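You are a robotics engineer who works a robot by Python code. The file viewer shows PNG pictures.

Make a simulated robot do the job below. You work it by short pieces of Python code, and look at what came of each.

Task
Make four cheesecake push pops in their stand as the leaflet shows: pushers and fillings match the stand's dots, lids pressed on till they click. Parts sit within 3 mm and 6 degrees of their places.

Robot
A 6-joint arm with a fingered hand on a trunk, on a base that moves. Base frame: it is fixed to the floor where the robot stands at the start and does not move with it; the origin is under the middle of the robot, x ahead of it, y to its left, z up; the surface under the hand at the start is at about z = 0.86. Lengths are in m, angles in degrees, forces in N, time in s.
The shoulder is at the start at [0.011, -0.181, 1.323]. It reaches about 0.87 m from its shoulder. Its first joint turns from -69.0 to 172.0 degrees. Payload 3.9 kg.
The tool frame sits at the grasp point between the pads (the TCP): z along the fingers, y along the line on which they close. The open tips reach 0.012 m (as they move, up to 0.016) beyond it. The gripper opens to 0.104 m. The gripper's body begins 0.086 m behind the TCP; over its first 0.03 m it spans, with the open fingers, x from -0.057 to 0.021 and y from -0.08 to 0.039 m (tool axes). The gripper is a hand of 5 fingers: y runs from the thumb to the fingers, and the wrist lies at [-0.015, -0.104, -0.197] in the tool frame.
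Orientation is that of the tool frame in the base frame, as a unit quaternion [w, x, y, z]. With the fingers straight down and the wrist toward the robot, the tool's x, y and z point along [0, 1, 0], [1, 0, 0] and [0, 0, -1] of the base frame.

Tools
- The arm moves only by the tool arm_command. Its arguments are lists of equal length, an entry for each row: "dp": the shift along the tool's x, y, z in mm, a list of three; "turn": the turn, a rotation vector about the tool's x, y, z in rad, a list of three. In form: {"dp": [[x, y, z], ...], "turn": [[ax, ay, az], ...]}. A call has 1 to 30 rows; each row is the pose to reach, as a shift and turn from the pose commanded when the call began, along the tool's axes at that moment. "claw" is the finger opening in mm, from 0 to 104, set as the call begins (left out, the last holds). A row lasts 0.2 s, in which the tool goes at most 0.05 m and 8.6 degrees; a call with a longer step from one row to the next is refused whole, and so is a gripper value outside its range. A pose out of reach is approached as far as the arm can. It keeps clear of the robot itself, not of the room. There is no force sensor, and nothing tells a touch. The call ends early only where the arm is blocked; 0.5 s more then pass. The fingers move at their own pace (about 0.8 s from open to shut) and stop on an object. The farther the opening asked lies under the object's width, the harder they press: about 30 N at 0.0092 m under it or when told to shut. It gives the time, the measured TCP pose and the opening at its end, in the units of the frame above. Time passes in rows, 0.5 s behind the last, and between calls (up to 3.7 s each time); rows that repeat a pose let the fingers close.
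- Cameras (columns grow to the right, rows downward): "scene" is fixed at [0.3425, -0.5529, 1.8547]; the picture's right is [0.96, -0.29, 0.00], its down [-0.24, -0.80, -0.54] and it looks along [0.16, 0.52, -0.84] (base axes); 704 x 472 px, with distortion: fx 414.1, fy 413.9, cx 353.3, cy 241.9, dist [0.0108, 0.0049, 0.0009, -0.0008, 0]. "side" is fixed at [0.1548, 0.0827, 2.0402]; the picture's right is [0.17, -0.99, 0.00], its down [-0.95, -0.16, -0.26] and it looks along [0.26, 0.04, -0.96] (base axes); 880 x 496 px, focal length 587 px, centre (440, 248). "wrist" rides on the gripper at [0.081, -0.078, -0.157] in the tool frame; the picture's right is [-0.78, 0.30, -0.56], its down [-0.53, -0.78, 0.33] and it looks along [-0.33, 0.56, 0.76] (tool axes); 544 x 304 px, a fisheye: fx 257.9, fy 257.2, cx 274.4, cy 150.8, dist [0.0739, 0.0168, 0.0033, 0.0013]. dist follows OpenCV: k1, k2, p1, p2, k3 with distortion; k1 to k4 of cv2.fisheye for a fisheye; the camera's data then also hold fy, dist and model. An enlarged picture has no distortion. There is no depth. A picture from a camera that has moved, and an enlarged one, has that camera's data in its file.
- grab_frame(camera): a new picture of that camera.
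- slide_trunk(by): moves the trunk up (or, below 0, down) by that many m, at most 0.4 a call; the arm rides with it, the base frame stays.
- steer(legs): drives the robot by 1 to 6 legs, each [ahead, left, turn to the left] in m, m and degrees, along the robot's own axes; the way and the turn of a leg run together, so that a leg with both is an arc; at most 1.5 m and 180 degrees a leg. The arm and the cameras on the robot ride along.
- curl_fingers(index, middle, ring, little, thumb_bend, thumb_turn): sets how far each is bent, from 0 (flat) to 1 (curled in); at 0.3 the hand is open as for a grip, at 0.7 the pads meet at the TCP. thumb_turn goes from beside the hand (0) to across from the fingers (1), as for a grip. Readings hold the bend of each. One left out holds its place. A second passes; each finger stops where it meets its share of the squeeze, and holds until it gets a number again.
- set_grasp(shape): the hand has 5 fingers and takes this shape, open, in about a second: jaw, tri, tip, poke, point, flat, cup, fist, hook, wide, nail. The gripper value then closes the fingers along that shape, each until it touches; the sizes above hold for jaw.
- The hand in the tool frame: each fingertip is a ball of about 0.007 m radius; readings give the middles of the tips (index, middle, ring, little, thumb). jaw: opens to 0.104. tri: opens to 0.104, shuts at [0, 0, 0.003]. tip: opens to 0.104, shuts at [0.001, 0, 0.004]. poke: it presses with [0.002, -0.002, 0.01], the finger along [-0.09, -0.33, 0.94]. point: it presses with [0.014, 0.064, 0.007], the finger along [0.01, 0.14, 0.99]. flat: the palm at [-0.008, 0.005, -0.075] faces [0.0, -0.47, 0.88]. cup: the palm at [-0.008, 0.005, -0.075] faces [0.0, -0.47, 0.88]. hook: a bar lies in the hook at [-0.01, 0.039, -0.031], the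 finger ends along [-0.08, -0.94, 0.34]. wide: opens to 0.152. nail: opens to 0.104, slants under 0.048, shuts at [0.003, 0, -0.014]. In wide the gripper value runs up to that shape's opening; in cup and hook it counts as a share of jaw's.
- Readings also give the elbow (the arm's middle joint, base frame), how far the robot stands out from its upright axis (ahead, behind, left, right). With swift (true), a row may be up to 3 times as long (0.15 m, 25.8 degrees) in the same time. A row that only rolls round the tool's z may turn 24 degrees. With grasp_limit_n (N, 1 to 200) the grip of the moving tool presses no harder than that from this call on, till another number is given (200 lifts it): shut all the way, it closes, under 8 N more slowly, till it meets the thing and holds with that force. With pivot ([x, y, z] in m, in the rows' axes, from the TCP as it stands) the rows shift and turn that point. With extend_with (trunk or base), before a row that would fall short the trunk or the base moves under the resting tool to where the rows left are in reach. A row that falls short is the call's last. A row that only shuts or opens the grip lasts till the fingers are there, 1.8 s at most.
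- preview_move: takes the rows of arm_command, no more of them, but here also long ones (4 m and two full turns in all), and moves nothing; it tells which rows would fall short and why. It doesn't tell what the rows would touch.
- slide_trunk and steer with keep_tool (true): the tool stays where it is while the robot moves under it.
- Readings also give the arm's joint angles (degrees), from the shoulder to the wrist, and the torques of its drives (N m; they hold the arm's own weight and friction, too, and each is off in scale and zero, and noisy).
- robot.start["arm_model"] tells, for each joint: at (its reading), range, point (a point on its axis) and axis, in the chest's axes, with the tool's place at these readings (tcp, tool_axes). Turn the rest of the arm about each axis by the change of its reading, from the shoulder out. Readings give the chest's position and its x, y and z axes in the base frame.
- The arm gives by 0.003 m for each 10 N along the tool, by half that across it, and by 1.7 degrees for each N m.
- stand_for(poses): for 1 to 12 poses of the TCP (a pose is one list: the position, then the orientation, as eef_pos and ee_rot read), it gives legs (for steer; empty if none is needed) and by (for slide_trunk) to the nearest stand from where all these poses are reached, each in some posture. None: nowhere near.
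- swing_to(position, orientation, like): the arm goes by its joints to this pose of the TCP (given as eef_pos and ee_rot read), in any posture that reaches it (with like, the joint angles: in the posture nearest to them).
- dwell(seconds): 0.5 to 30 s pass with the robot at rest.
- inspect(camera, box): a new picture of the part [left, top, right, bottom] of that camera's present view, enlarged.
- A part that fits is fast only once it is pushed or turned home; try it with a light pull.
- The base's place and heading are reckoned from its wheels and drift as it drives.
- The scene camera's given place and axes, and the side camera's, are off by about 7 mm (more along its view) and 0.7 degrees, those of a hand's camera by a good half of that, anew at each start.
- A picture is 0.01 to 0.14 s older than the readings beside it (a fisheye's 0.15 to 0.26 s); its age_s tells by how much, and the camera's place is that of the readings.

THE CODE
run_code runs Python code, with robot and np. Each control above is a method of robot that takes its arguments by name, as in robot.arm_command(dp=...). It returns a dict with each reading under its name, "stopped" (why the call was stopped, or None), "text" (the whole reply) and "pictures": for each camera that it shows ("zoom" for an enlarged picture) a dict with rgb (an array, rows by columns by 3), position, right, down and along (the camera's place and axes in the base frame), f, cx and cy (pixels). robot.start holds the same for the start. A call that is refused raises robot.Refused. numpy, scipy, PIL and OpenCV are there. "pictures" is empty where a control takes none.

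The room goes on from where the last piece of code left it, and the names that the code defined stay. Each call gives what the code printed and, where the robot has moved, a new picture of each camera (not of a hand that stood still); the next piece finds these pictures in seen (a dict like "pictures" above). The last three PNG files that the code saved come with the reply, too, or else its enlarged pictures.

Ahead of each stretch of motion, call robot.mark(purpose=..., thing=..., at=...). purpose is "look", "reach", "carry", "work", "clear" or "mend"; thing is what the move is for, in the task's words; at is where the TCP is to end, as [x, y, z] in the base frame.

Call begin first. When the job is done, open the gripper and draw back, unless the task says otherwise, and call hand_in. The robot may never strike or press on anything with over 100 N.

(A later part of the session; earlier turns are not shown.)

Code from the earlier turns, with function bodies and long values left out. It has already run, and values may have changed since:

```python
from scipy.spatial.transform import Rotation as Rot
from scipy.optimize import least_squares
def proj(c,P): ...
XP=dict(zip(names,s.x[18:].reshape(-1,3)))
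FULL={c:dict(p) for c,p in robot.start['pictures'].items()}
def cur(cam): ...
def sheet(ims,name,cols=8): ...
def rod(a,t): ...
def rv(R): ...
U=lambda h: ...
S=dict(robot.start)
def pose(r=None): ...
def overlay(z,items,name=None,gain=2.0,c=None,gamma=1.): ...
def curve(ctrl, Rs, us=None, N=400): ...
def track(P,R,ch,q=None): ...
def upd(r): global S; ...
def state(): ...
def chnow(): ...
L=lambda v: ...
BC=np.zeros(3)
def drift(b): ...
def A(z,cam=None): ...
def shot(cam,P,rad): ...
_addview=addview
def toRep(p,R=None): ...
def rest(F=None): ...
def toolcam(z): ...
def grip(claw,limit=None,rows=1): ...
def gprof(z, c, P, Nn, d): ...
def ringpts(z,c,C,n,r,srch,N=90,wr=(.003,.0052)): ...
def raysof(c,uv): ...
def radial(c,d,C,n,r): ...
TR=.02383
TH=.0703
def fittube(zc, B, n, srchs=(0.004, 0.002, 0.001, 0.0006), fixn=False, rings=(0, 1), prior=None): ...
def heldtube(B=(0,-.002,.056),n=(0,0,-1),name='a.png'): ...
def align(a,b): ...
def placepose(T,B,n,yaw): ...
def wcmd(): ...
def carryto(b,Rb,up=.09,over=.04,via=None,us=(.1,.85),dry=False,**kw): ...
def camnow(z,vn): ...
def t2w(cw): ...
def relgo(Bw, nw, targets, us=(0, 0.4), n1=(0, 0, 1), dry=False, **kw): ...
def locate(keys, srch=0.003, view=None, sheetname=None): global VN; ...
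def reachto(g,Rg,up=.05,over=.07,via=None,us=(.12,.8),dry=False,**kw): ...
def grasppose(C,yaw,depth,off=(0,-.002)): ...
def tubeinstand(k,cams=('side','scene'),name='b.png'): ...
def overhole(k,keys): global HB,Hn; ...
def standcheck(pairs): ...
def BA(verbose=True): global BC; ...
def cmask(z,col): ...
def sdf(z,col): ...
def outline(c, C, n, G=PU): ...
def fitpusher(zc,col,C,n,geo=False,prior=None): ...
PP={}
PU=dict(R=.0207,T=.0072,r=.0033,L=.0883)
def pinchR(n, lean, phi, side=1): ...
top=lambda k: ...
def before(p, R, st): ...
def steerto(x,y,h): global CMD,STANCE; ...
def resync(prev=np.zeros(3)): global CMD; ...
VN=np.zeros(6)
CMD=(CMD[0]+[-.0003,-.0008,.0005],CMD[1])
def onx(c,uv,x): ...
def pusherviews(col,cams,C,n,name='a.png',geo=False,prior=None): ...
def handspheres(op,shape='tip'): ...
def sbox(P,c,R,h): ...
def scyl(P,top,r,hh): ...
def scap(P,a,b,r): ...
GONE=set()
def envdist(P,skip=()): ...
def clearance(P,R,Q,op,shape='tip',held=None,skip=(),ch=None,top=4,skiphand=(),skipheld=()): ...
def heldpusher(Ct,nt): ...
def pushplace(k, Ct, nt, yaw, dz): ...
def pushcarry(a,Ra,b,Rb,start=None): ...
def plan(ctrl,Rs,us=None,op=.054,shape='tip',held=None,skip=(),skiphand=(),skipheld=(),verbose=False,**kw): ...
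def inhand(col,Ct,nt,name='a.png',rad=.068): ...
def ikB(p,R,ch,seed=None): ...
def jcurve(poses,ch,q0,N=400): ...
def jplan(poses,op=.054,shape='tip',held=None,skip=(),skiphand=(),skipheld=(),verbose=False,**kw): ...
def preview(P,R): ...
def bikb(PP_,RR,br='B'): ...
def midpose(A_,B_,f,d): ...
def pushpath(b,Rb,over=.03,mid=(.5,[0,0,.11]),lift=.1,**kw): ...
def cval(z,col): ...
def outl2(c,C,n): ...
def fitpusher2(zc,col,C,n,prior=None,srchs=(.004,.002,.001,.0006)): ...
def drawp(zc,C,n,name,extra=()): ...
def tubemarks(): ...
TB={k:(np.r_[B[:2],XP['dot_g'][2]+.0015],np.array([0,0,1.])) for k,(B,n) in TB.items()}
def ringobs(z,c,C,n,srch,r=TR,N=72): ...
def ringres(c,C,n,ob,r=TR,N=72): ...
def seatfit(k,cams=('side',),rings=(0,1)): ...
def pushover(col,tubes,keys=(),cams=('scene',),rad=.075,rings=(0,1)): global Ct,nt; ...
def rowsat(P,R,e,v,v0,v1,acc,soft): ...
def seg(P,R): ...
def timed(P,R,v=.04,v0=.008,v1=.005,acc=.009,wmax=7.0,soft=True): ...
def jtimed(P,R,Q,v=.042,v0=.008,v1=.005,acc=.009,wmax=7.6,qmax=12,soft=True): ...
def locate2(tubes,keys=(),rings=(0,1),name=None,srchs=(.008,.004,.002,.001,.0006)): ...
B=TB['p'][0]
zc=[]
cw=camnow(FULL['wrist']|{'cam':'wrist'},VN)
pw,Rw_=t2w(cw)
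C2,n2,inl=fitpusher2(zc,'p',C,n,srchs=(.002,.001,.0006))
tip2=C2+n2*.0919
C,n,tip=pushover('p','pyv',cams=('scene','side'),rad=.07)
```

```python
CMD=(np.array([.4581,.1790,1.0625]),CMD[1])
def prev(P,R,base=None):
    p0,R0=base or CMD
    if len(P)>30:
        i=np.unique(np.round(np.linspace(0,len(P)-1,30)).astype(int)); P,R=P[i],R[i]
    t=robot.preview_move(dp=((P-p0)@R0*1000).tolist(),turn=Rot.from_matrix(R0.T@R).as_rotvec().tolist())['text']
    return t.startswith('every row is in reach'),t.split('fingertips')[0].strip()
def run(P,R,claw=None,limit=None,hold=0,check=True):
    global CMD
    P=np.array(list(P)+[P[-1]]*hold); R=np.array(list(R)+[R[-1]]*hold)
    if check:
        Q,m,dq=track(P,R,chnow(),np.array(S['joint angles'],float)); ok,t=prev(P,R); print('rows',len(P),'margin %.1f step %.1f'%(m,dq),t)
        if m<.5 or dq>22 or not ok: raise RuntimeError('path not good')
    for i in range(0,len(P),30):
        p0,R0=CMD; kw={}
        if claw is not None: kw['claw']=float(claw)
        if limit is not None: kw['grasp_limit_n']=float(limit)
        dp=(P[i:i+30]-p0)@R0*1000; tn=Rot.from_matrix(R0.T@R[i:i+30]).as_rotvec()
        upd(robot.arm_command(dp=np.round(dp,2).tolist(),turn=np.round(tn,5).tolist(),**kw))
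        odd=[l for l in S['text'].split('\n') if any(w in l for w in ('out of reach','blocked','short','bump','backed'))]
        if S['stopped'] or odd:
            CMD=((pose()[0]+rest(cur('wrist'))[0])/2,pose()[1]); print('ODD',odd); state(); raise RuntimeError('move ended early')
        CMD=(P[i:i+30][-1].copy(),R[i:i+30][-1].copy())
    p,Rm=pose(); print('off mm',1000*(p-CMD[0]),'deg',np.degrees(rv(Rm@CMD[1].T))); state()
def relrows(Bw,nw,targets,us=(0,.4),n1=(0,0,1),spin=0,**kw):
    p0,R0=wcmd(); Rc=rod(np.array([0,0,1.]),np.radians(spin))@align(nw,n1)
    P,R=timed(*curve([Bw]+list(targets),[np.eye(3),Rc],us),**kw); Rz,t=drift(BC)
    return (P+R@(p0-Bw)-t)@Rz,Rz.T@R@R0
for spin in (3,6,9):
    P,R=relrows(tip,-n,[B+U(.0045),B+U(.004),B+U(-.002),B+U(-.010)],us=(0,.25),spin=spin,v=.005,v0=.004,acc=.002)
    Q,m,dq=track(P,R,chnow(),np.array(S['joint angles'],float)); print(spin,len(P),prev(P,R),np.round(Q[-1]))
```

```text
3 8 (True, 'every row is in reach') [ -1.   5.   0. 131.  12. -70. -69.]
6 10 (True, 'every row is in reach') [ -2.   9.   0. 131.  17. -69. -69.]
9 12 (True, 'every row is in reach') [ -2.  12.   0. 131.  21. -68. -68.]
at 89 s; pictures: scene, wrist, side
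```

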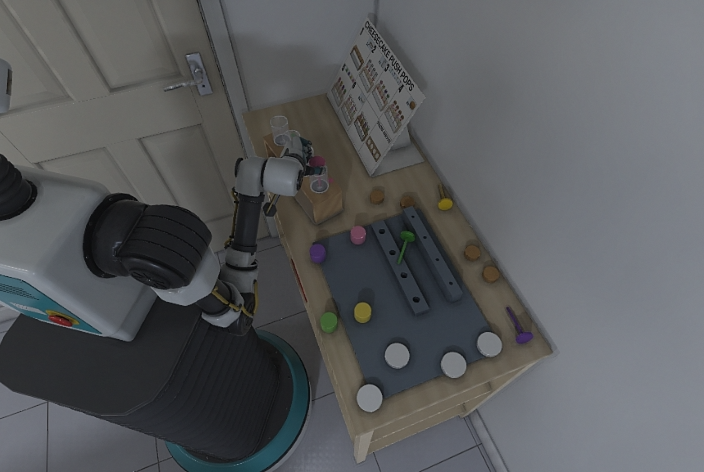

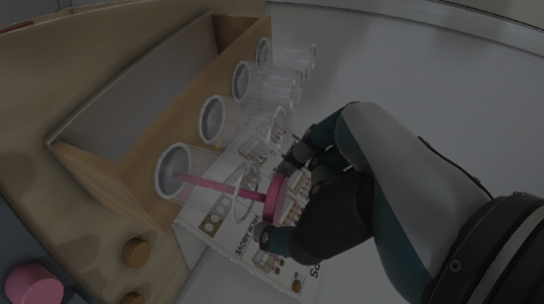

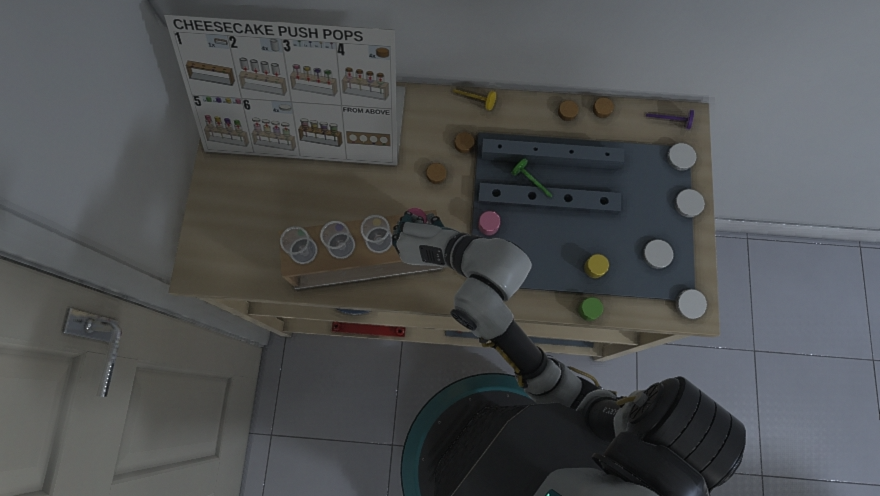

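```python
tipq=B+np.array([1.1,-1.8,2.7])/1000; nq=(tipq-C)/np.linalg.norm(tipq-C)
P,R=relrows(tipq,-nq,[B+U(.0045),B+U(.004),B+U(-.002),B+U(-.010)],us=(0,.25),spin=4,v=.004,v0=.004,acc=.002)
run(P,R)
C,n,tip=pushover('p','pyv',cams=('scene','side'),rad=.07); print(S['fingertips'])
```

```text
rows 10 margin 11.9 step 2.2 every row is in reach
off mm [ 0.1108 -0.9965  0.2216] deg [-0.1263  0.538   0.0432]
t 91.5 pos [0.4586 0.178  1.0501] z [ 0.6839  0.3447 -0.643 ] yaw 116.9 open 0.0362 q [-0.5, 4.8, 0.0, 131.3, 12.9, -71.9, -69.3] base [0.0058, -0.1059, 59.7]
rings [0.57, 0.35, 0.47, 0.28, 0.44, 0.17] [] shift [-4.8  1.5  6.3  3.  19.9 -1.2]
in tool [-0.9996 -1.7006  0.7238] [ 0.786  -0.0024  0.6183] [(101, 0.78), (64, 0.58), (32, 0.53)]
disc-tube [ 1.3389  1.1502 77.9426] tip-tube [ -0.1349   0.7075 -13.9445] tilt [-0.9189 -0.276 ]
[[0.0001, 0.0243, 0.004], [-0.0091, -0.0028, -0.06], [-0.0248, -0.0038, -0.0643], [-0.037, -0.0047, -0.0719], [0.0001, -0.028, 0.0027]]
at 91 s; pictures: scene, wrist, side, b.png, a.png
```

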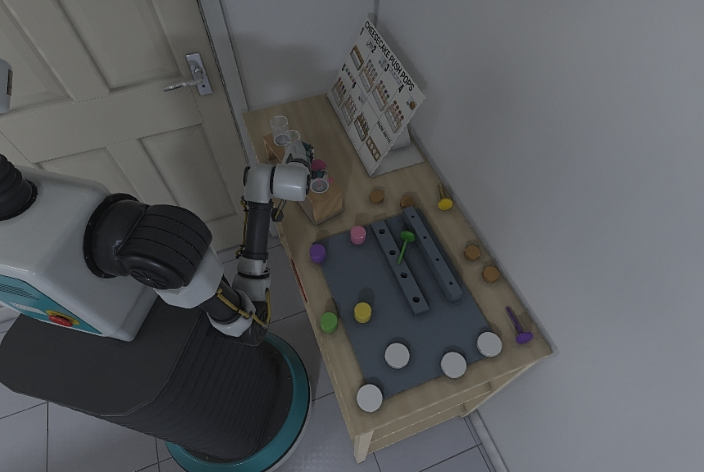

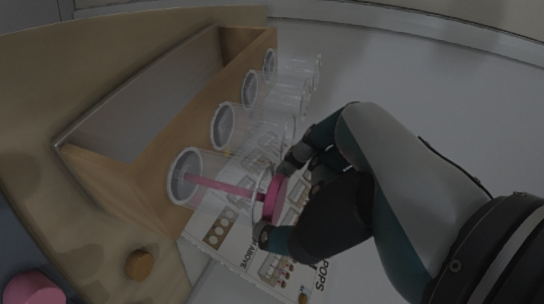

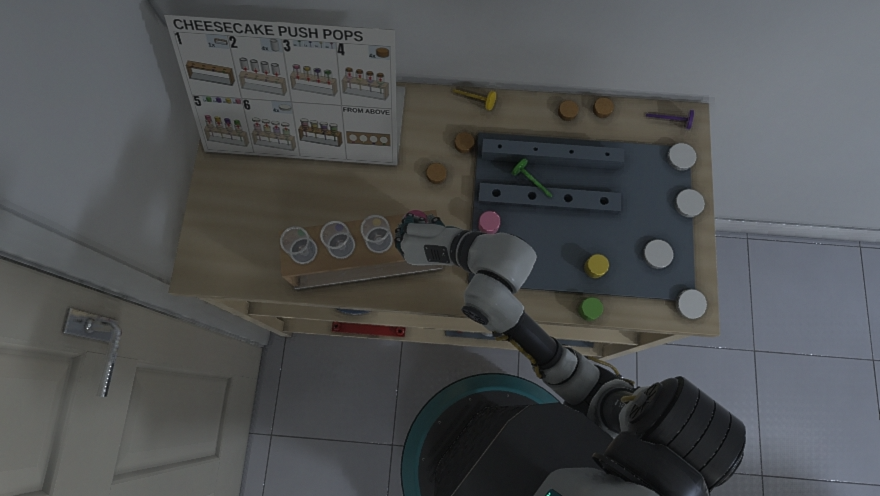

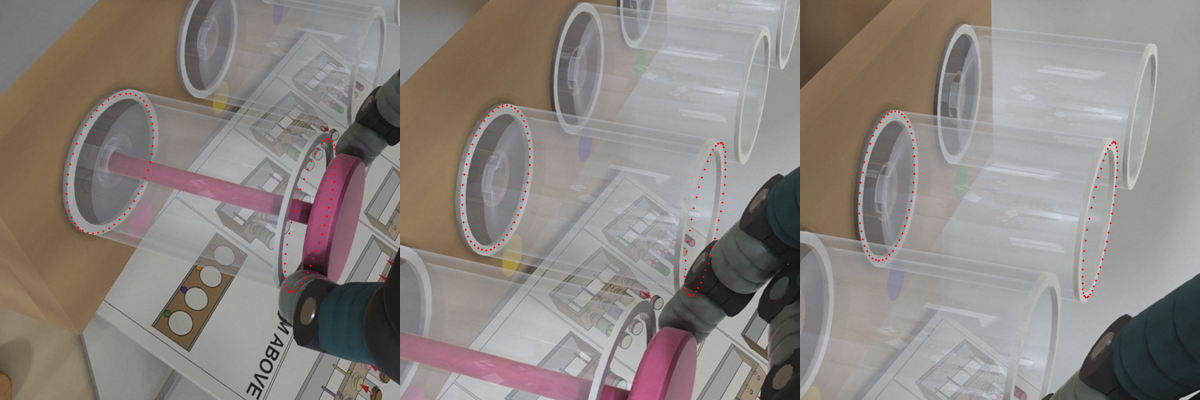

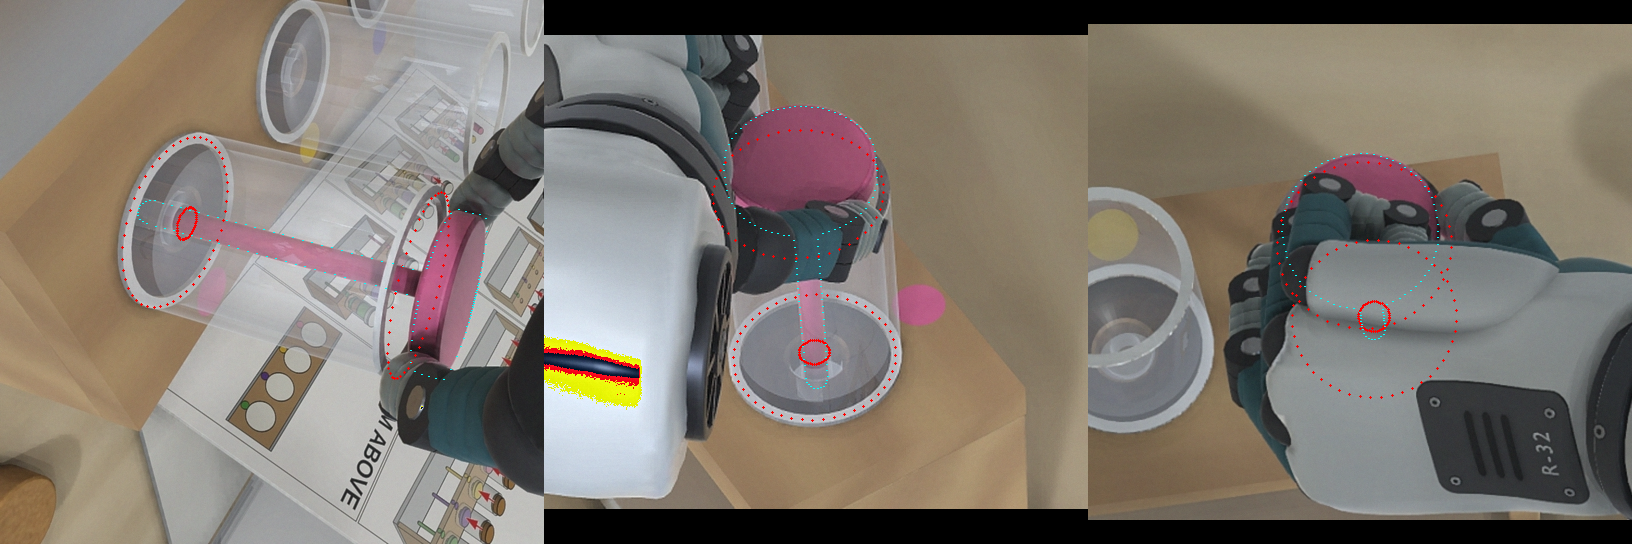

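```python
Ct=np.array([-.0022,-.0005,.0032]); nt=np.array([.77,0,.638])
def locate2(tubes,keys=(),rings=(0,1),name=None,srchs=(.005,.003,.0015,.001,.0006),v0=None):
    # the wrist camera's true pose from the rings of the tubes in the stand (and from round landmarks)
    global VN
    VN=np.zeros(6) if v0 is None else np.array(v0)/1000; cur('wrist'); zs={}; V0=VN.copy()
    for k in tubes:
        z=shot('wrist',TB[k][0]+U(.036),.062)
        if z is not None: zs[k]=z
    o=[f for f in _addview('tmp',keys,.004) if f['inl']>.6] if keys else []
    up=np.array([0,0,1.]); cp=A(FULL['wrist'],'wrist')['position']
    use=[(z,TB[k][0]+U(TH*j)) for k,z in zs.items() for j in rings if (cp-TB[k][0]-U(TH*j))[2]/np.linalg.norm(cp-TB[k][0]-U(TH*j))>.3]
    for sr in srchs:
        ob=[(z,C,ringobs(z,camnow(z,VN),C,up,sr)) for z,C in use]
        def f(x):
            r=[ringres(camnow(z,x),C,up,b) for z,C,b in ob]
            for q in o:
                c=camnow(q['z'],x); P=XP[q['name']]; r+=[(proj(c,P)-q['uv'])/c['f']*np.linalg.norm(P-c['position'])]*(8 if q['name'][0] in 'dhr' else 3)
            return np.concatenate(r+[(x-V0)/[.002,.002,.002,.0015,.0015,.0015]*.00003*max(1,sr/.001)]*100)
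        s=least_squares(f,VN,loss='cauchy',f_scale=max(.0002,sr/5),x_scale=.001); VN=s.x.copy()
    print('rings',[round(float((np.abs(ringres(camnow(z,VN),C,up,b))<.0003).sum()/72),2) for z,C,b in ob],[(q['name'],round(q['inl'],2)) for q in o],'shift',np.round(VN*1000,1))
    if name: sheet([overlay(z,[('circ',TB[k][0]+U(TH*j),TR) for j in (0,1)],c=camnow(z,VN)).resize((400,400)) for k,z in zs.items()],name,4)
    return camnow(FULL['wrist']|{'cam':'wrist'},VN)
VROLL=[2.8,0,.3,-.6,1.9,1.1]
def pushover(col,tubes,keys=(),cams=('scene','side'),rad=.07):
    global Ct,nt
    cw=locate2(tubes,keys,name='b.png',v0=VROLL); pw,Rw_=t2w(cw); C,n=pw+Rw_@Ct,Rw_@nt; C0=C.copy()
    zc=[]
    for cam in ('wrist',)+tuple(cams):
        q=shot(cam,C+n*.04,rad); zc.append((q,A(q)))
    C,n,inl=fitpusher2(zc,col,C,n,prior=lambda c,m:(c-C0)*.1)
    Ct,nt=Rw_.T@(C-pw),Rw_.T@n; B=TB[col][0]; tip=C+n*(PU['T']/2+PU['L'])
    print('in tool',Ct*1000,nt,inl); print('disc-tube',(C-B)*1000,'tip-tube',(tip-B)*1000,'tilt',np.degrees(n[:2]))
    drawp(zc,C,n,'a.png',[('circ',B+U(TH),TR),('circ',B,TR)]); return C,n,tip
C,n,tip=pushover('p','pyvg')
```

```text
rings [0.76, 0.83, 0.6, 0.62] [] shift [ 1.5  0.7  0.6 -2.3  1.3  3.5]
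in tool [-2.0467 -0.4343  3.6718] [0.7699 0.009  0.6381] [(100, 1.0), (61, 0.95), (26, 0.27)]
disc-tube [ 0.72  -0.733 80.79 ] tip-tube [ -0.0863  -0.441  -11.106 ] tilt [-0.5027  0.1821]
at 91 s; pictures: b.png, a.png
```

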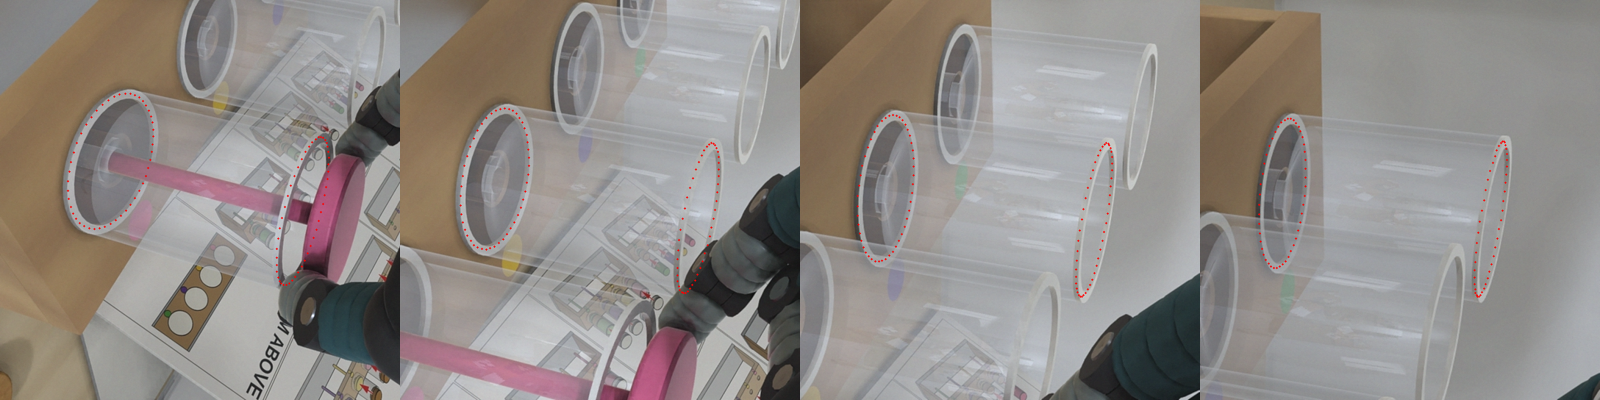

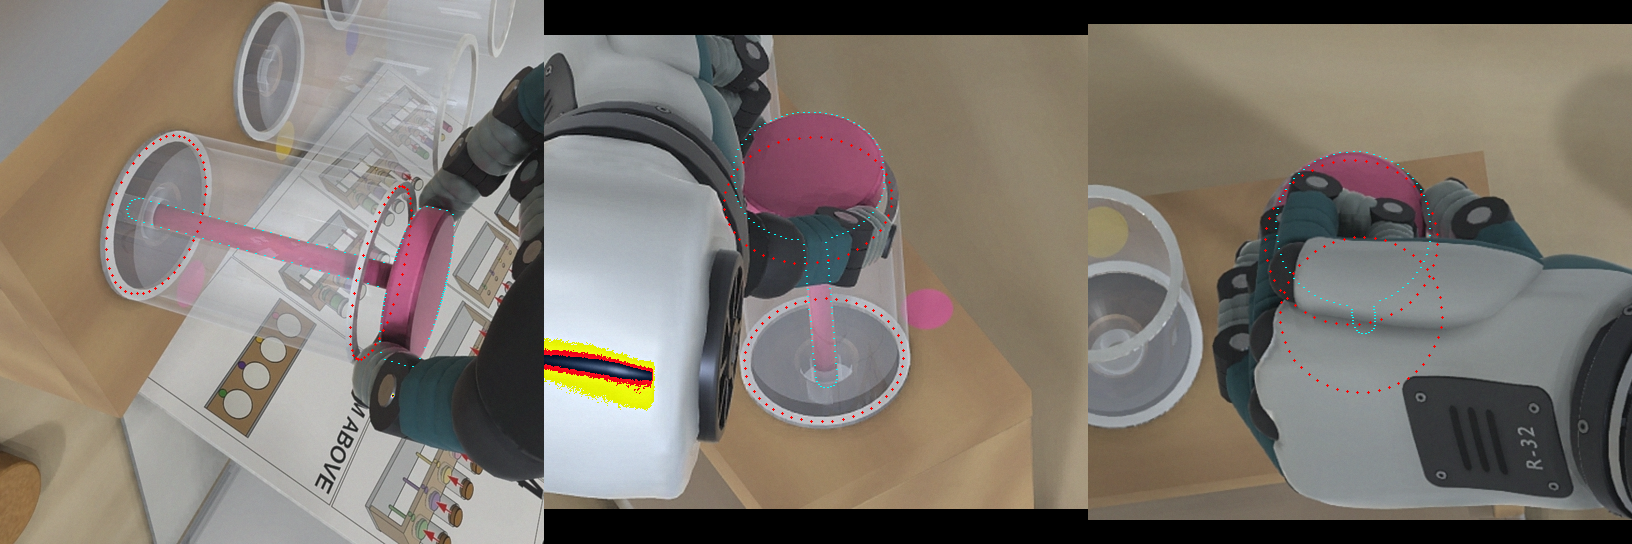

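```python
robot.mark(purpose='clear',thing='pink pusher',at=L(wcmd()[0]))
grip(54)
cur('wrist'); B=TB['p'][0]
def look2(P,rad=.075,cams=('wrist','scene'),name='a.png',items=(),gain=2):
    ims=[]
    for cam in cams:
        q=shot(cam,P,rad)
        if q is None: continue
        im=overlay(q,list(items),gain=gain); w,hh=im.size; ims.append(im.crop((w//2-272,hh//2-272,w//2+272,hh//2+272)))
    sheet(ims,name,3)
look2(B+U(.02))
```

```text
t 93.0 pos [0.4586 0.1779 1.0503] z [ 0.6839  0.3447 -0.643 ] yaw 116.9 open 0.0543 q [-0.5, 4.8, 0.0, 131.3, 12.9, -71.9, -69.3] base [0.0058, -0.1059, 59.7]
[[-0.0001, 0.0337, 0.0043], [-0.0082, -0.003, -0.047], [-0.0251, -0.0066, -0.0572], [-0.0376, -0.0073, -0.0637], [-0.0003, -0.0349, 0.0033]] [0.49, 0.93, 0.96, 0.97, 0.48, 1.0]
at 93 s; pictures: scene, wrist, side, a.png
```

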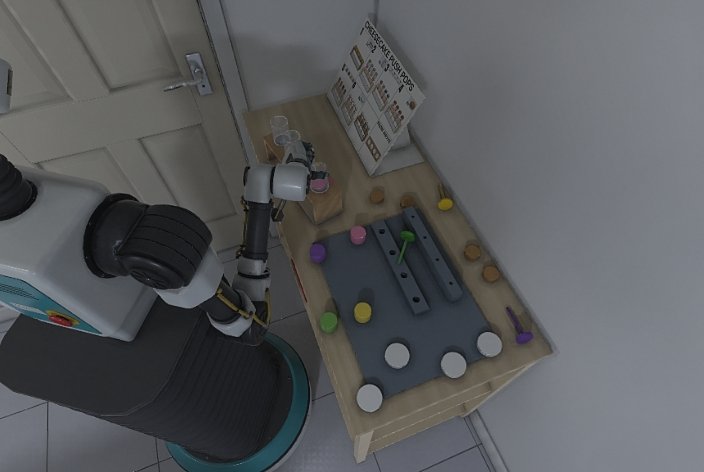

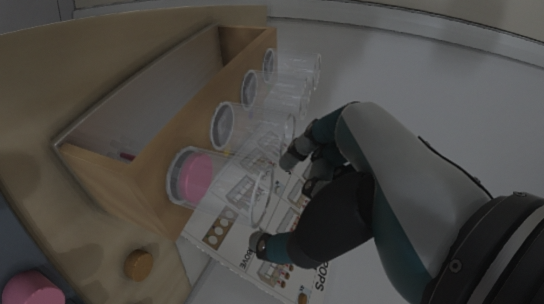

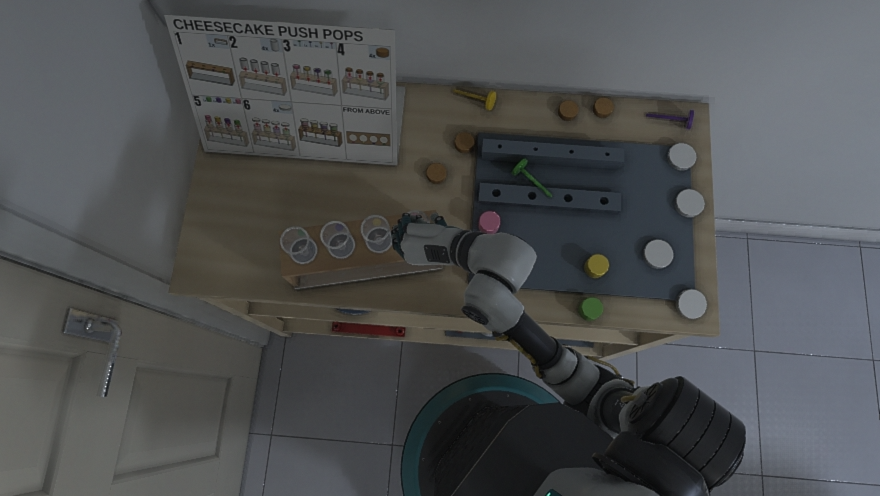

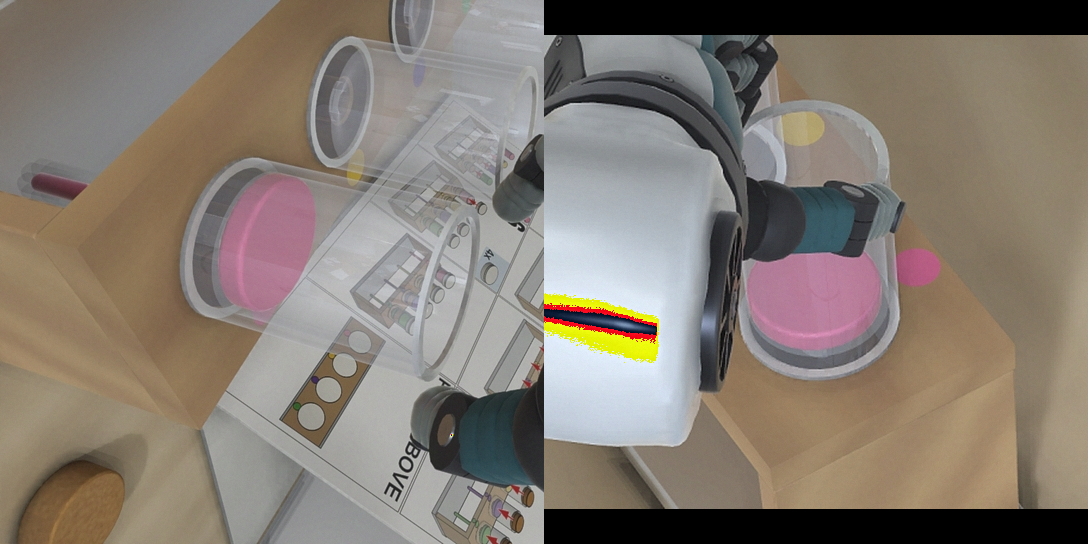

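```python
def discin(k,cams=('scene','side'),name='a.png',z0=.012):
    B=TB[k][0]; zc=[]
    for cam in cams:
        q=shot(cam,B+U(.02),.05); zc.append((q,A(q)))
    best=None
    for zz in (z0,):
        C,n,inl=fitpusher2(zc,k,B+U(zz),[0,0,-1.],prior=lambda c,m:np.r_[(c-B)[:2]*.2,m[:2]*.01],srchs=(.005,.003,.0015,.0008))
    print('disc',k,(C-B)*1000,np.degrees(n[:2]),inl); drawp(zc,C,n,name); return C
VN=np.zeros(6); cw=locate2('yvg',v0=VROLL); discin('p',('wrist','scene'))
def reachpinch(col,lean,phi,aim=(.0015,-.0005,.003),mid=(.5,[0,0,.06]),pre=(-.02,-.012,.065),up=.03,side=1,**kw):
    C,n=PP[col]; Ra=pinchR(n,lean,phi,side); g=C-Ra@np.array(aim); a,R0=wcmd(); A_=(a+U(up)+[.0,-.005,0],R0); B_=(g+np.array(pre),Ra)
    P,R=jplan([(a+U(up*.5),R0),A_,midpose(A_,B_,*mid),B_,(g+np.array(pre)*[.15,.2,.45],Ra),(g,Ra)],op=.056,skip=('pu'+col,),**kw); print(prev(P,R)); return P,R,g,Ra
P,R,g,Ra=reachpinch('y',10,50,verbose=True,skiphand=('tube p',))
```

```text
rings [0.82, 0.64, 0.58] [] shift [ 1.7  0.9  1.8 -1.6  1.5  2.5]
disc p [-0.7707  0.919  11.3776] [-0.6306 -0.2838] [(66, 0.82), (44, 0.89)]
rows 28 margin 10.4 step 9.7 end [ 30.  29.  36. -15. -25.  85.]
  clear [(7, 'hand', 'table', 'row 27', 'sph 11'), (11, 'hand', 'tube y', 'row 0', 'sph 0'), (13, 'hand', 'wall', 'row 23', 'sph 0'), (26, 'hand', 'rail small', 'row 27', 'sph 14')]
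[[ 459  179 1058    0    6  132   13  -72  -69]
 [ 459  176 1073    1    7  134   14  -75  -67]
 [ 468  176 1070    2    8  132   13  -75  -61]
 [ 479  176 1064    3   10  130   13  -75  -54]
 [ 493  176 1057    5   12  127   12  -74  -46]
 [ 508  176 1050    6   13  124   11  -74  -38]
 [ 523  175 1045    7   15  121   11  -73  -30]
 [ 539  174 1040    8   17  118   10  -72  -22]
 [ 555  172 1035   10   19  114    9  -71  -14]
 [ 573  170 1029   11   20  111    9  -70   -6]
 [ 591  168 1024   12   22  108    8  -69    2]
 [ 609  164 1018   12   23  104    7  -67   10]
 [ 628  160 1012   13   24  100    6  -65   17]
 [ 648  155 1005   14   26   97    5  -63   25]
 [ 669  148  997   15   27   93    4  -61   33]
 [ 690  140  989   15   28   88    3  -58   41]
 [ 711  129  980   16   29   84    1  -55   49]
 [ 733  117  972   17   31   79    0  -52   57]
 [ 756  104  963   17   32   74   -1  -49   65]
 [ 779   88  954   19   32   68   -3  -45   73]
 [ 803   72  940   21   33   60   -5  -40   81]
 [ 814   74  919   25   31   50   -8  -34   82]
 [ 817   76  903   28   30   43  -11  -30   84]
 [ 818   78  892   29   29   38  -13  -26   85]
 [ 817   79  888   30   29   36  -14  -25   85]
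 [ 817   79  887   30   29   36  -15  -25   85]
 [ 817   79  886   30   29   36  -15  -25   85]
 [ 817   79  886   30   29   36  -15  -25   85]]
(True, 'every row is in reach')
at 93 s; pictures: scene, wrist, side, a.png
```

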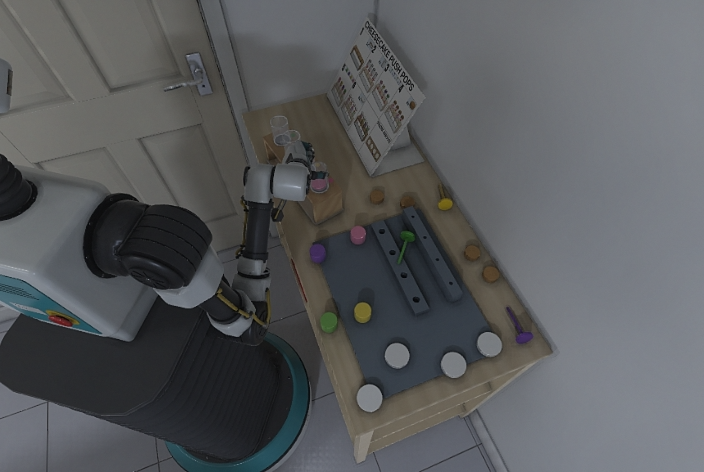

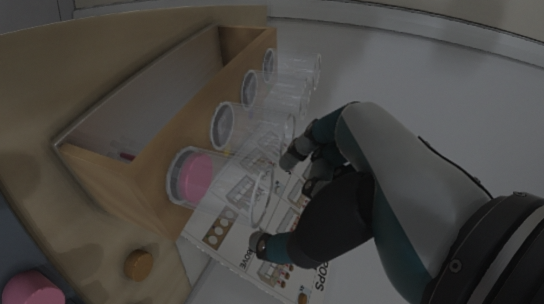

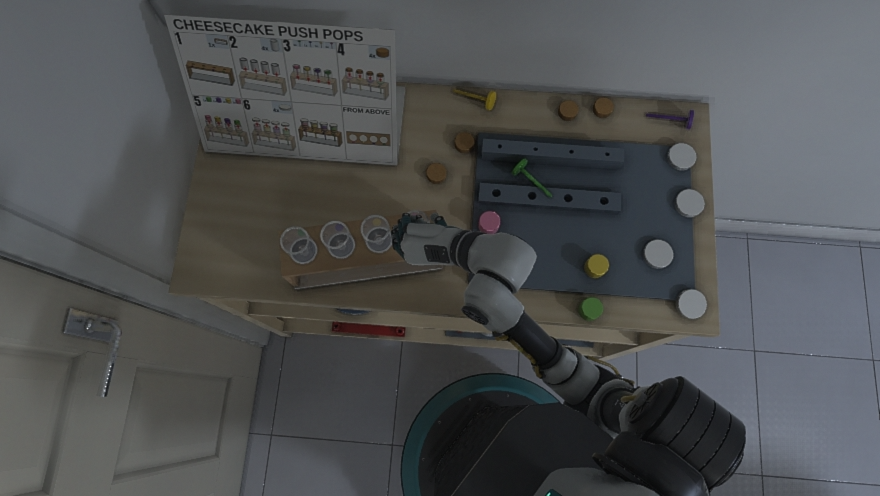

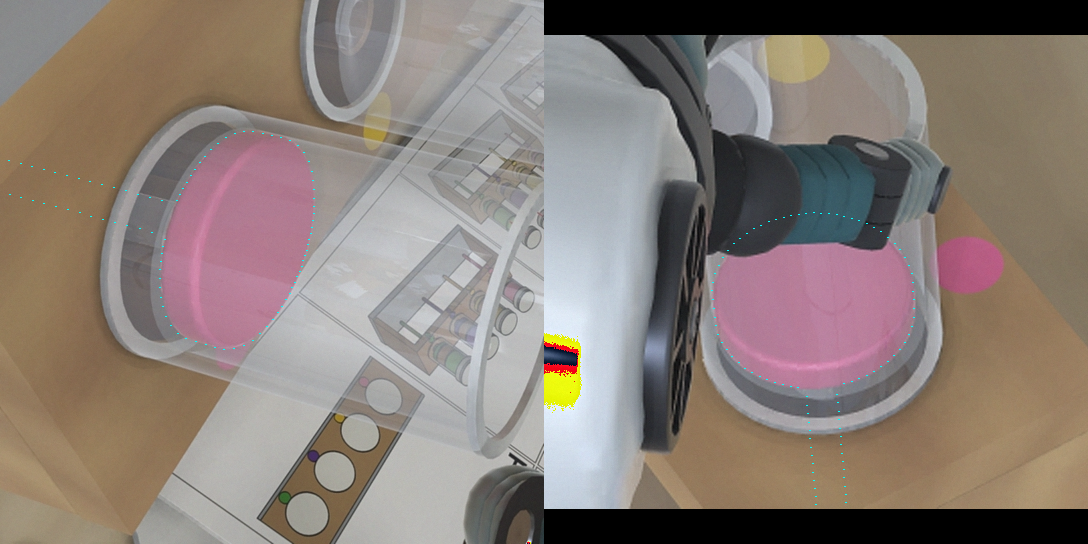

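```python
def clearof(P,R,i0=0,i1=None,op=.056,shape='tip',**kw):
    Q,m,dq=track(P,R,chnow(),np.array(S['joint angles'],float)); print('  rows',i0,'on:',clearance(P[i0:i1],R[i0:i1],Q[i0:i1],op,shape,**kw))
P,R,g,Ra=reachpinch('y',10,50,mid=(.45,[0,0,.1]),up=.04,skiphand=('tube p',)); clearof(P,R,2,20)
robot.mark(purpose='reach',thing='yellow pusher',at=L(g))
run(P,R,claw=56)
def inhand(col,Ct0,nt0,name='a.png',rad=.068,pw=.15):
    cur('wrist'); p,R=rest(); Rz,t=drift(BC); z=shot('wrist',Rz@(p+R@(Ct0+nt0*.035))+t,rad); c=toolcam(z); los=Ct0-c['position']; los/=np.linalg.norm(los)
    C,n,inl=fitpusher2([(z,c)],col,Ct0,nt0,prior=lambda C,m:np.r_[[(C-Ct0)@los*pw]*4,(m-nt0)*.003],srchs=(.006,.003,.0015,.0008))
    ft=np.array(S['fingertips'])[[0,4]]; drawp([(z,c)],C,n,name,[('ball',t,.007) for t in ft])
    print('in tool: disc',C*1000,'axis',n,'phi %.1f'%np.degrees(np.arctan2(n[0],n[2])),inl,'tips along axis',np.round((ft-C)@n*1000,1)); return C,n
Ct,nt=inhand('y',np.array([-.0005,0,.004]),Ra.T@PP['y'][1])
```

```text
rows 28 margin 10.3 step 9.8 end [ 30.  29.  36. -15. -25.  85.]
  clear [(7, 'hand', 'table', 'row 27', 'sph 11'), (11, 'hand', 'tube y', 'row 0', 'sph 0'), (13, 'hand', 'wall', 'row 23', 'sph 0'), (26, 'hand', 'rail small', 'row 27', 'sph 14')]
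(True, 'every row is in reach')
  rows 2 on: [(30, 'hand', 'tube p', 'row 1', 'sph 0'), (34, 'hand', 'tube y', 'row 0', 'sph 0'), (45, 'hand', 'rail small', 'row 17', 'sph 11'), (51, 'hand', 'wall', 'row 17', 'sph 1')]
rows 28 margin 10.3 step 9.8 every row is in reach
off mm [-1.249   0.5988 -2.5962] deg [-0.0033  0.1111  0.271 ]
t 99.3 pos [0.816  0.0795 0.8837] z [ 0.2433  0.4311 -0.8689] yaw -12.0 open 0.0563 q [28.6, 28.7, 0.0, 39.2, -14.2, -26.6, 85.3] base [0.0058, -0.1059, 59.7]
in tool: disc [-0.0155  0.6368 -0.7086] axis [0.7635 0.0028 0.6458] phi 49.8 [(124, 0.94)] tips along axis [3.4 2.6]
at 99 s; pictures: scene, wrist, side, a.png
```

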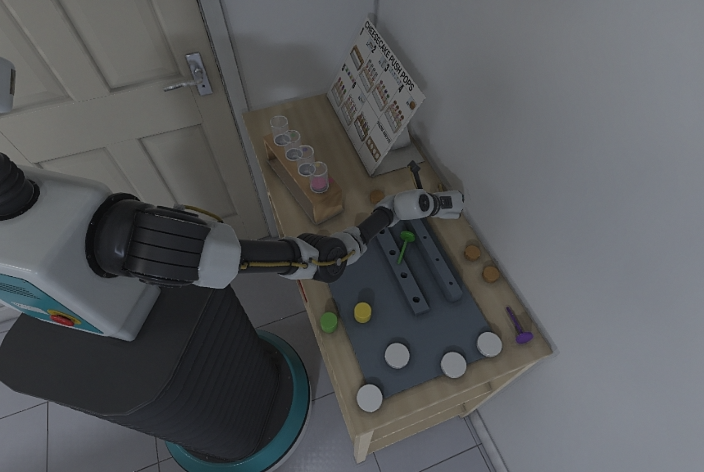

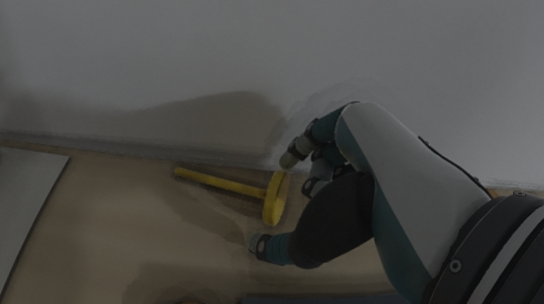

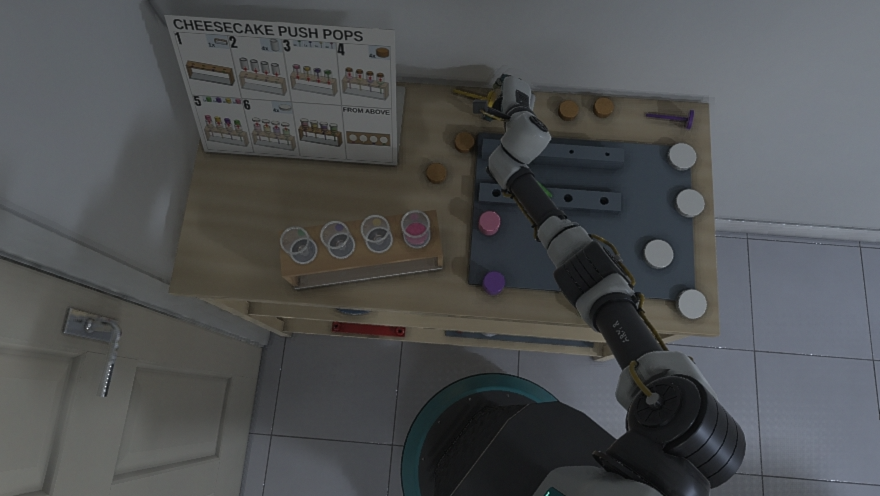

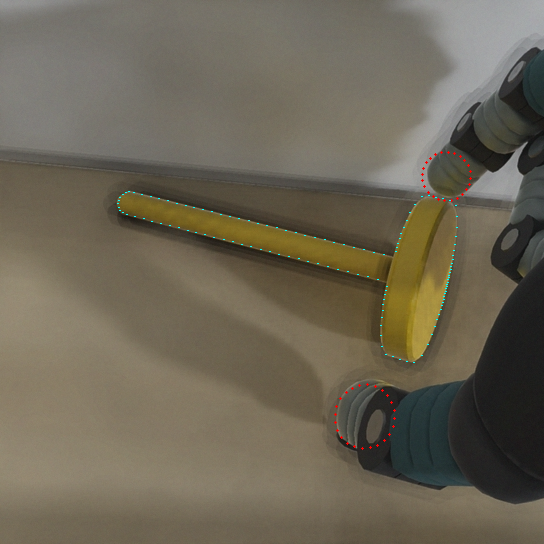

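```python
def nudge(dt,**kw):
    d=CMD[1]@np.array(dt); run(np.array([CMD[0]+d*.7,CMD[0]+d]),np.array([CMD[1]]*2),**kw)
nudge(Ct-np.array([-.0005,-.0003,.0034]))
grip(0,7)
Ct,nt=inhand('y',np.array([-.0008,-.0005,.0034]),nt)
for yaw in (128,134,140):
    b,Rb=pushplace('y',Ct,nt,yaw,.035); e=b-U(.027); Pe=np.array([toRep(b),toRep(e)]); Re=np.array([toRep(b,Rb)[1]]*2)
    print(yaw,np.round(ikB(*toRep(e,Rb),chnow())))
```

```text
rows 2 margin 37.1 step 0.6 every row is in reach
off mm [-2.5889 -0.1638 -1.2491] deg [0.0001 0.2947 0.2372]
t 100.0 pos [0.8146 0.0772 0.889 ] z [ 0.2407  0.431  -0.8697] yaw -12.0 open 0.0563 q [27.6, 29.2, 0.0, 41.7, -12.5, -28.3, 84.3] base [0.0058, -0.1059, 59.7]
t 101.5 pos [0.8147 0.0772 0.889 ] z [ 0.2426  0.4321 -0.8686] yaw -12.1 open 0.0361 q [27.6, 29.2, 0.0, 41.7, -12.5, -28.3, 84.2] base [0.0058, -0.1059, 59.7]
[[0.0013, 0.0245, 0.0044], [-0.0091, -0.0033, -0.0532], [-0.0249, -0.007, -0.0594], [-0.0362, -0.0079, -0.0677], [-0.0003, -0.0272, 0.0032]] [0.56, 0.96, 0.98, 1.0, 0.55, 1.0]
in tool: disc [-0.1419 -1.3948  4.337 ] axis [ 0.7663 -0.0039  0.6425] phi 50.0 [(116, 0.97)] tips along axis [ 1.  -0.8]
128 [  9.  -1.   0. 123.  20. -75. -81.]
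134 [  9.   5.   0. 123.  29. -76. -82.]
140 [  9.  11.   0. 122.  38. -76. -84.]
at 102 s; pictures: scene, wrist, side, a.png
```

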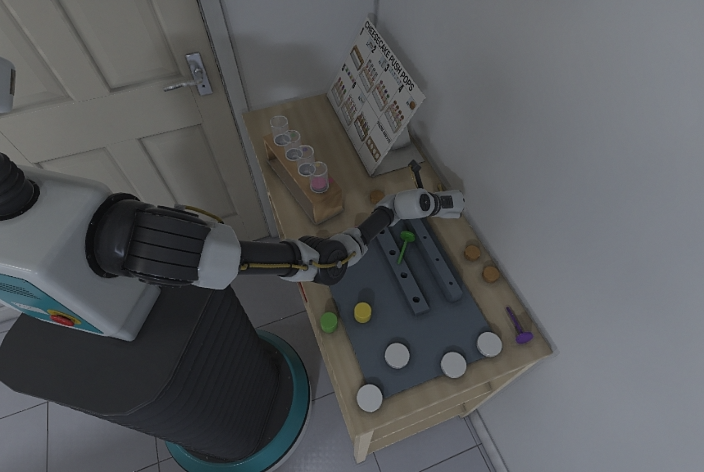

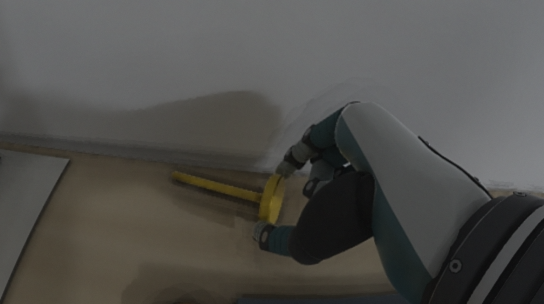

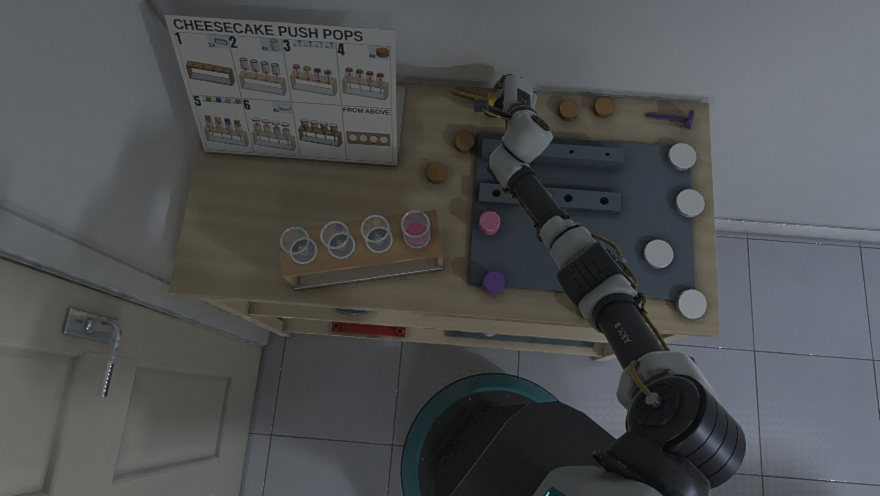

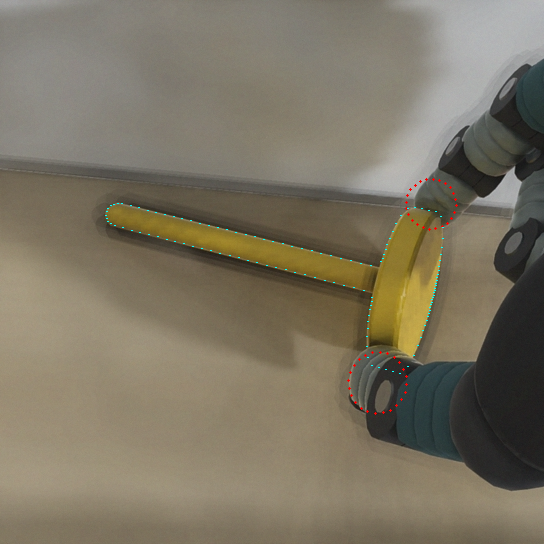

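```python
def pushin(col,yaw,mid=(.5,[0,0,.11]),lift=.1,back=(-.02,.015),**kw):
    b,Rb=pushplace(col,Ct,nt,yaw,.036); a,Ra=wcmd(); A_=(a+[back[0],back[1],lift],Ra); B_=(b+U(.1)+[.006,-.012,0],Rb)
    P,R=jplan([(a+[-.003,0,.035],Ra),A_,midpose(A_,B_,*mid),B_,(b+U(.07),Rb),(b+U(.035),Rb),(b,Rb)],op=.04,held=heldpusher(Ct,nt),skip=('pu'+col,),skipheld=('table','tube '+col),**kw)
    Rz,t=drift(BC); T=(P+R@(Ct+nt*.0919))@Rz.T+t-TB[col][0]; print('tip near the tube (r, z mm):',[(int(1000*np.hypot(x[0],x[1])),int(1000*x[2])) for x in T[-16:]])
    print(prev(np.r_[P,[P[-1]-U(.014),P[-1]-U(.029)]],np.r_[R,[R[-1]]*2])); return P,R,b
P,R,b=pushin('y',131,verbose=True)
```

```text
rows 32 margin 13.8 step 9.0 end [ 12.   2. 125.  24. -80. -79.]
  clear [(17, 'held', 'stand', 'row 31', 'sph 3'), (18, 'held', 'leaflet', 'row 7', 'sph 3'), (19, 'hand', 'table', 'row 0', 'sph 11'), (20, 'hand', 'wall', 'row 0', 'sph 1')]
[[ 818   77  897   28   30   42  -12  -29   84]
 [ 817   77  912   27   30   47  -10  -32   83]
 [ 814   80  935   25   32   54   -7  -38   81]
 [ 805   89  967   23   33   63   -5  -45   80]
 [ 787  110  995   24   32   70   -2  -52   72]
 [ 764  133 1020   25   31   76    0  -58   63]
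 [ 742  152 1042   27   30   81    3  -63   55]
 [ 720  168 1063   28   29   85    5  -68   46]
 [ 699  181 1082   29   27   89    7  -72   39]
 [ 679  191 1098   30   26   92    9  -76   31]
 [ 659  199 1112   31   25   96   10  -79   24]
 [ 641  205 1123   31   24   99   12  -82   17]
 [ 623  210 1133   32   23  102   13  -84   10]
 [ 606  214 1141   32   22  105   15  -86    3]
 [ 589  217 1148   32   20  108   16  -88   -3]
 [ 573  220 1153   32   19  110   18  -90  -10]
 [ 558  223 1158   31   18  113   19  -91  -16]
 [ 543  226 1161   30   17  115   20  -92  -23]
 [ 529  228 1163   30   15  118   21  -93  -30]
 [ 514  230 1164   29   14  120   22  -93  -36]
 [ 500  232 1166   28   13  122   24  -94  -43]
 [ 486  235 1168   27   11  125   25  -94  -50]
 [ 471  237 1170   25   10  127   26  -95  -57]
 [ 457  239 1172   24    8  129   26  -95  -64]
 [ 442  245 1163   22    5  130   26  -94  -72]
 [ 440  250 1131   18    3  128   24  -89  -76]
 [ 440  250 1106   15    3  127   24  -85  -77]
 [ 440  250 1090   13    3  126   24  -82  -78]
 [ 440  250 1083   12    2  125   24  -81  -79]
 [ 440  249 1082   12    2  125   24  -81  -79]
 [ 440  249 1082   12    2  125   24  -80  -79]
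 [ 440  249 1082   12    2  125   24  -80  -79]]
tip near the tube (r, z mm): [(70, 106), (58, 105), (49, 104), (41, 103), (34, 103), (27, 103), (21, 104), (15, 105), (4, 96), (0, 64), (0, 40), (0, 24), (0, 17), (0, 15), (0, 15), (0, 15)]
(True, 'every row is in reach')
at 102 s; pictures: scene, wrist, side
```

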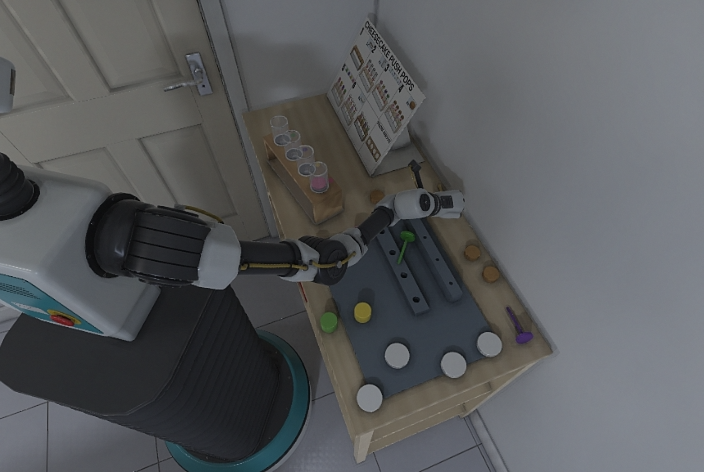

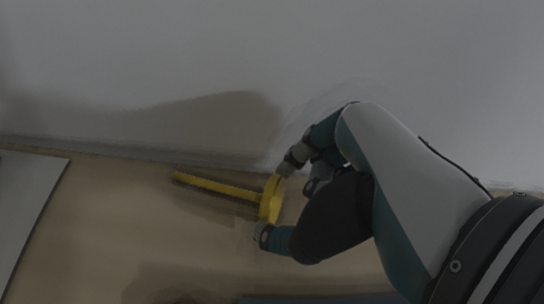

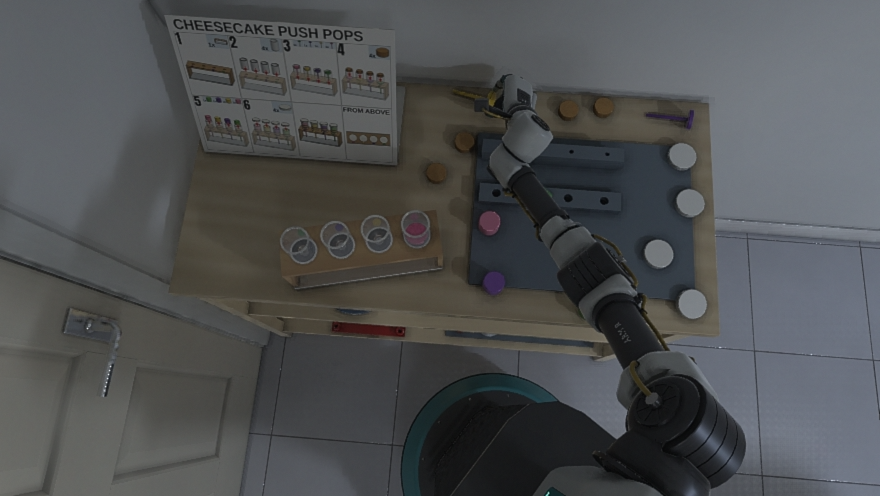

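```python
P,R,b=pushin('y',131,mid=(.5,[-.01,-.03,.1]),back=(-.025,0),wmax=8.35,v=.045)
robot.mark(purpose='carry',thing='yellow pusher into the yellow tube',at=L(b-U(.027)))
run(P,R); GONE.add('puy')
C,n,tip=pushover('y','yvg'); print(S['fingertips'])
```

```text
rows 30 margin 13.6 step 9.9 end [ 12.   2. 125.  24. -80. -79.]
  clear [(17, 'held', 'stand', 'row 29', 'sph 3'), (19, 'hand', 'table', 'row 0', 'sph 11'), (20, 'hand', 'wall', 'row 0', 'sph 1'), (23, 'held', 'wall', 'row 1', 'sph 3')]
tip near the tube (r, z mm): [(77, 94), (66, 94), (57, 95), (50, 95), (43, 95), (36, 97), (28, 100), (19, 103), (5, 99), (0, 66), (0, 40), (0, 24), (0, 17), (0, 15), (0, 15), (0, 15)]
(True, 'every row is in reach')
rows 30 margin 13.6 step 9.9 every row is in reach
off mm [ 0.8488  0.1687 -0.2431] deg [-0.3491  0.507   0.0123]
t 108.5 pos [0.4405 0.2496 1.0813] z [ 0.5724  0.499  -0.6506] yaw 130.8 open 0.0348 q [12.3, 2.4, 0.0, 124.9, 24.0, -81.0, -78.8] base [0.0058, -0.1059, 59.7]
rings [0.88, 0.51, 0.76, 0.5] [] shift [ 3.4 -0.9  2.  -0.9  1.5  0.2]
in tool [-0.9641 -0.6316  6.435 ] [ 0.7634 -0.0004  0.646 ] [(113, 0.92), (90, 0.31), (26, 0.81)]
disc-tube [  2.4022   4.1452 109.4698] tip-tube [ 1.7822  4.4742 17.5725] tilt [-0.3866  0.2051]
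[[0.0013, 0.0245, 0.0044], [-0.0086, -0.0019, -0.0578], [-0.0256, -0.0031, -0.0654], [-0.037, -0.0062, -0.0707], [-0.0003, -0.0272, 0.0032]]
at 109 s; pictures: scene, wrist, side, b.png, a.png
```

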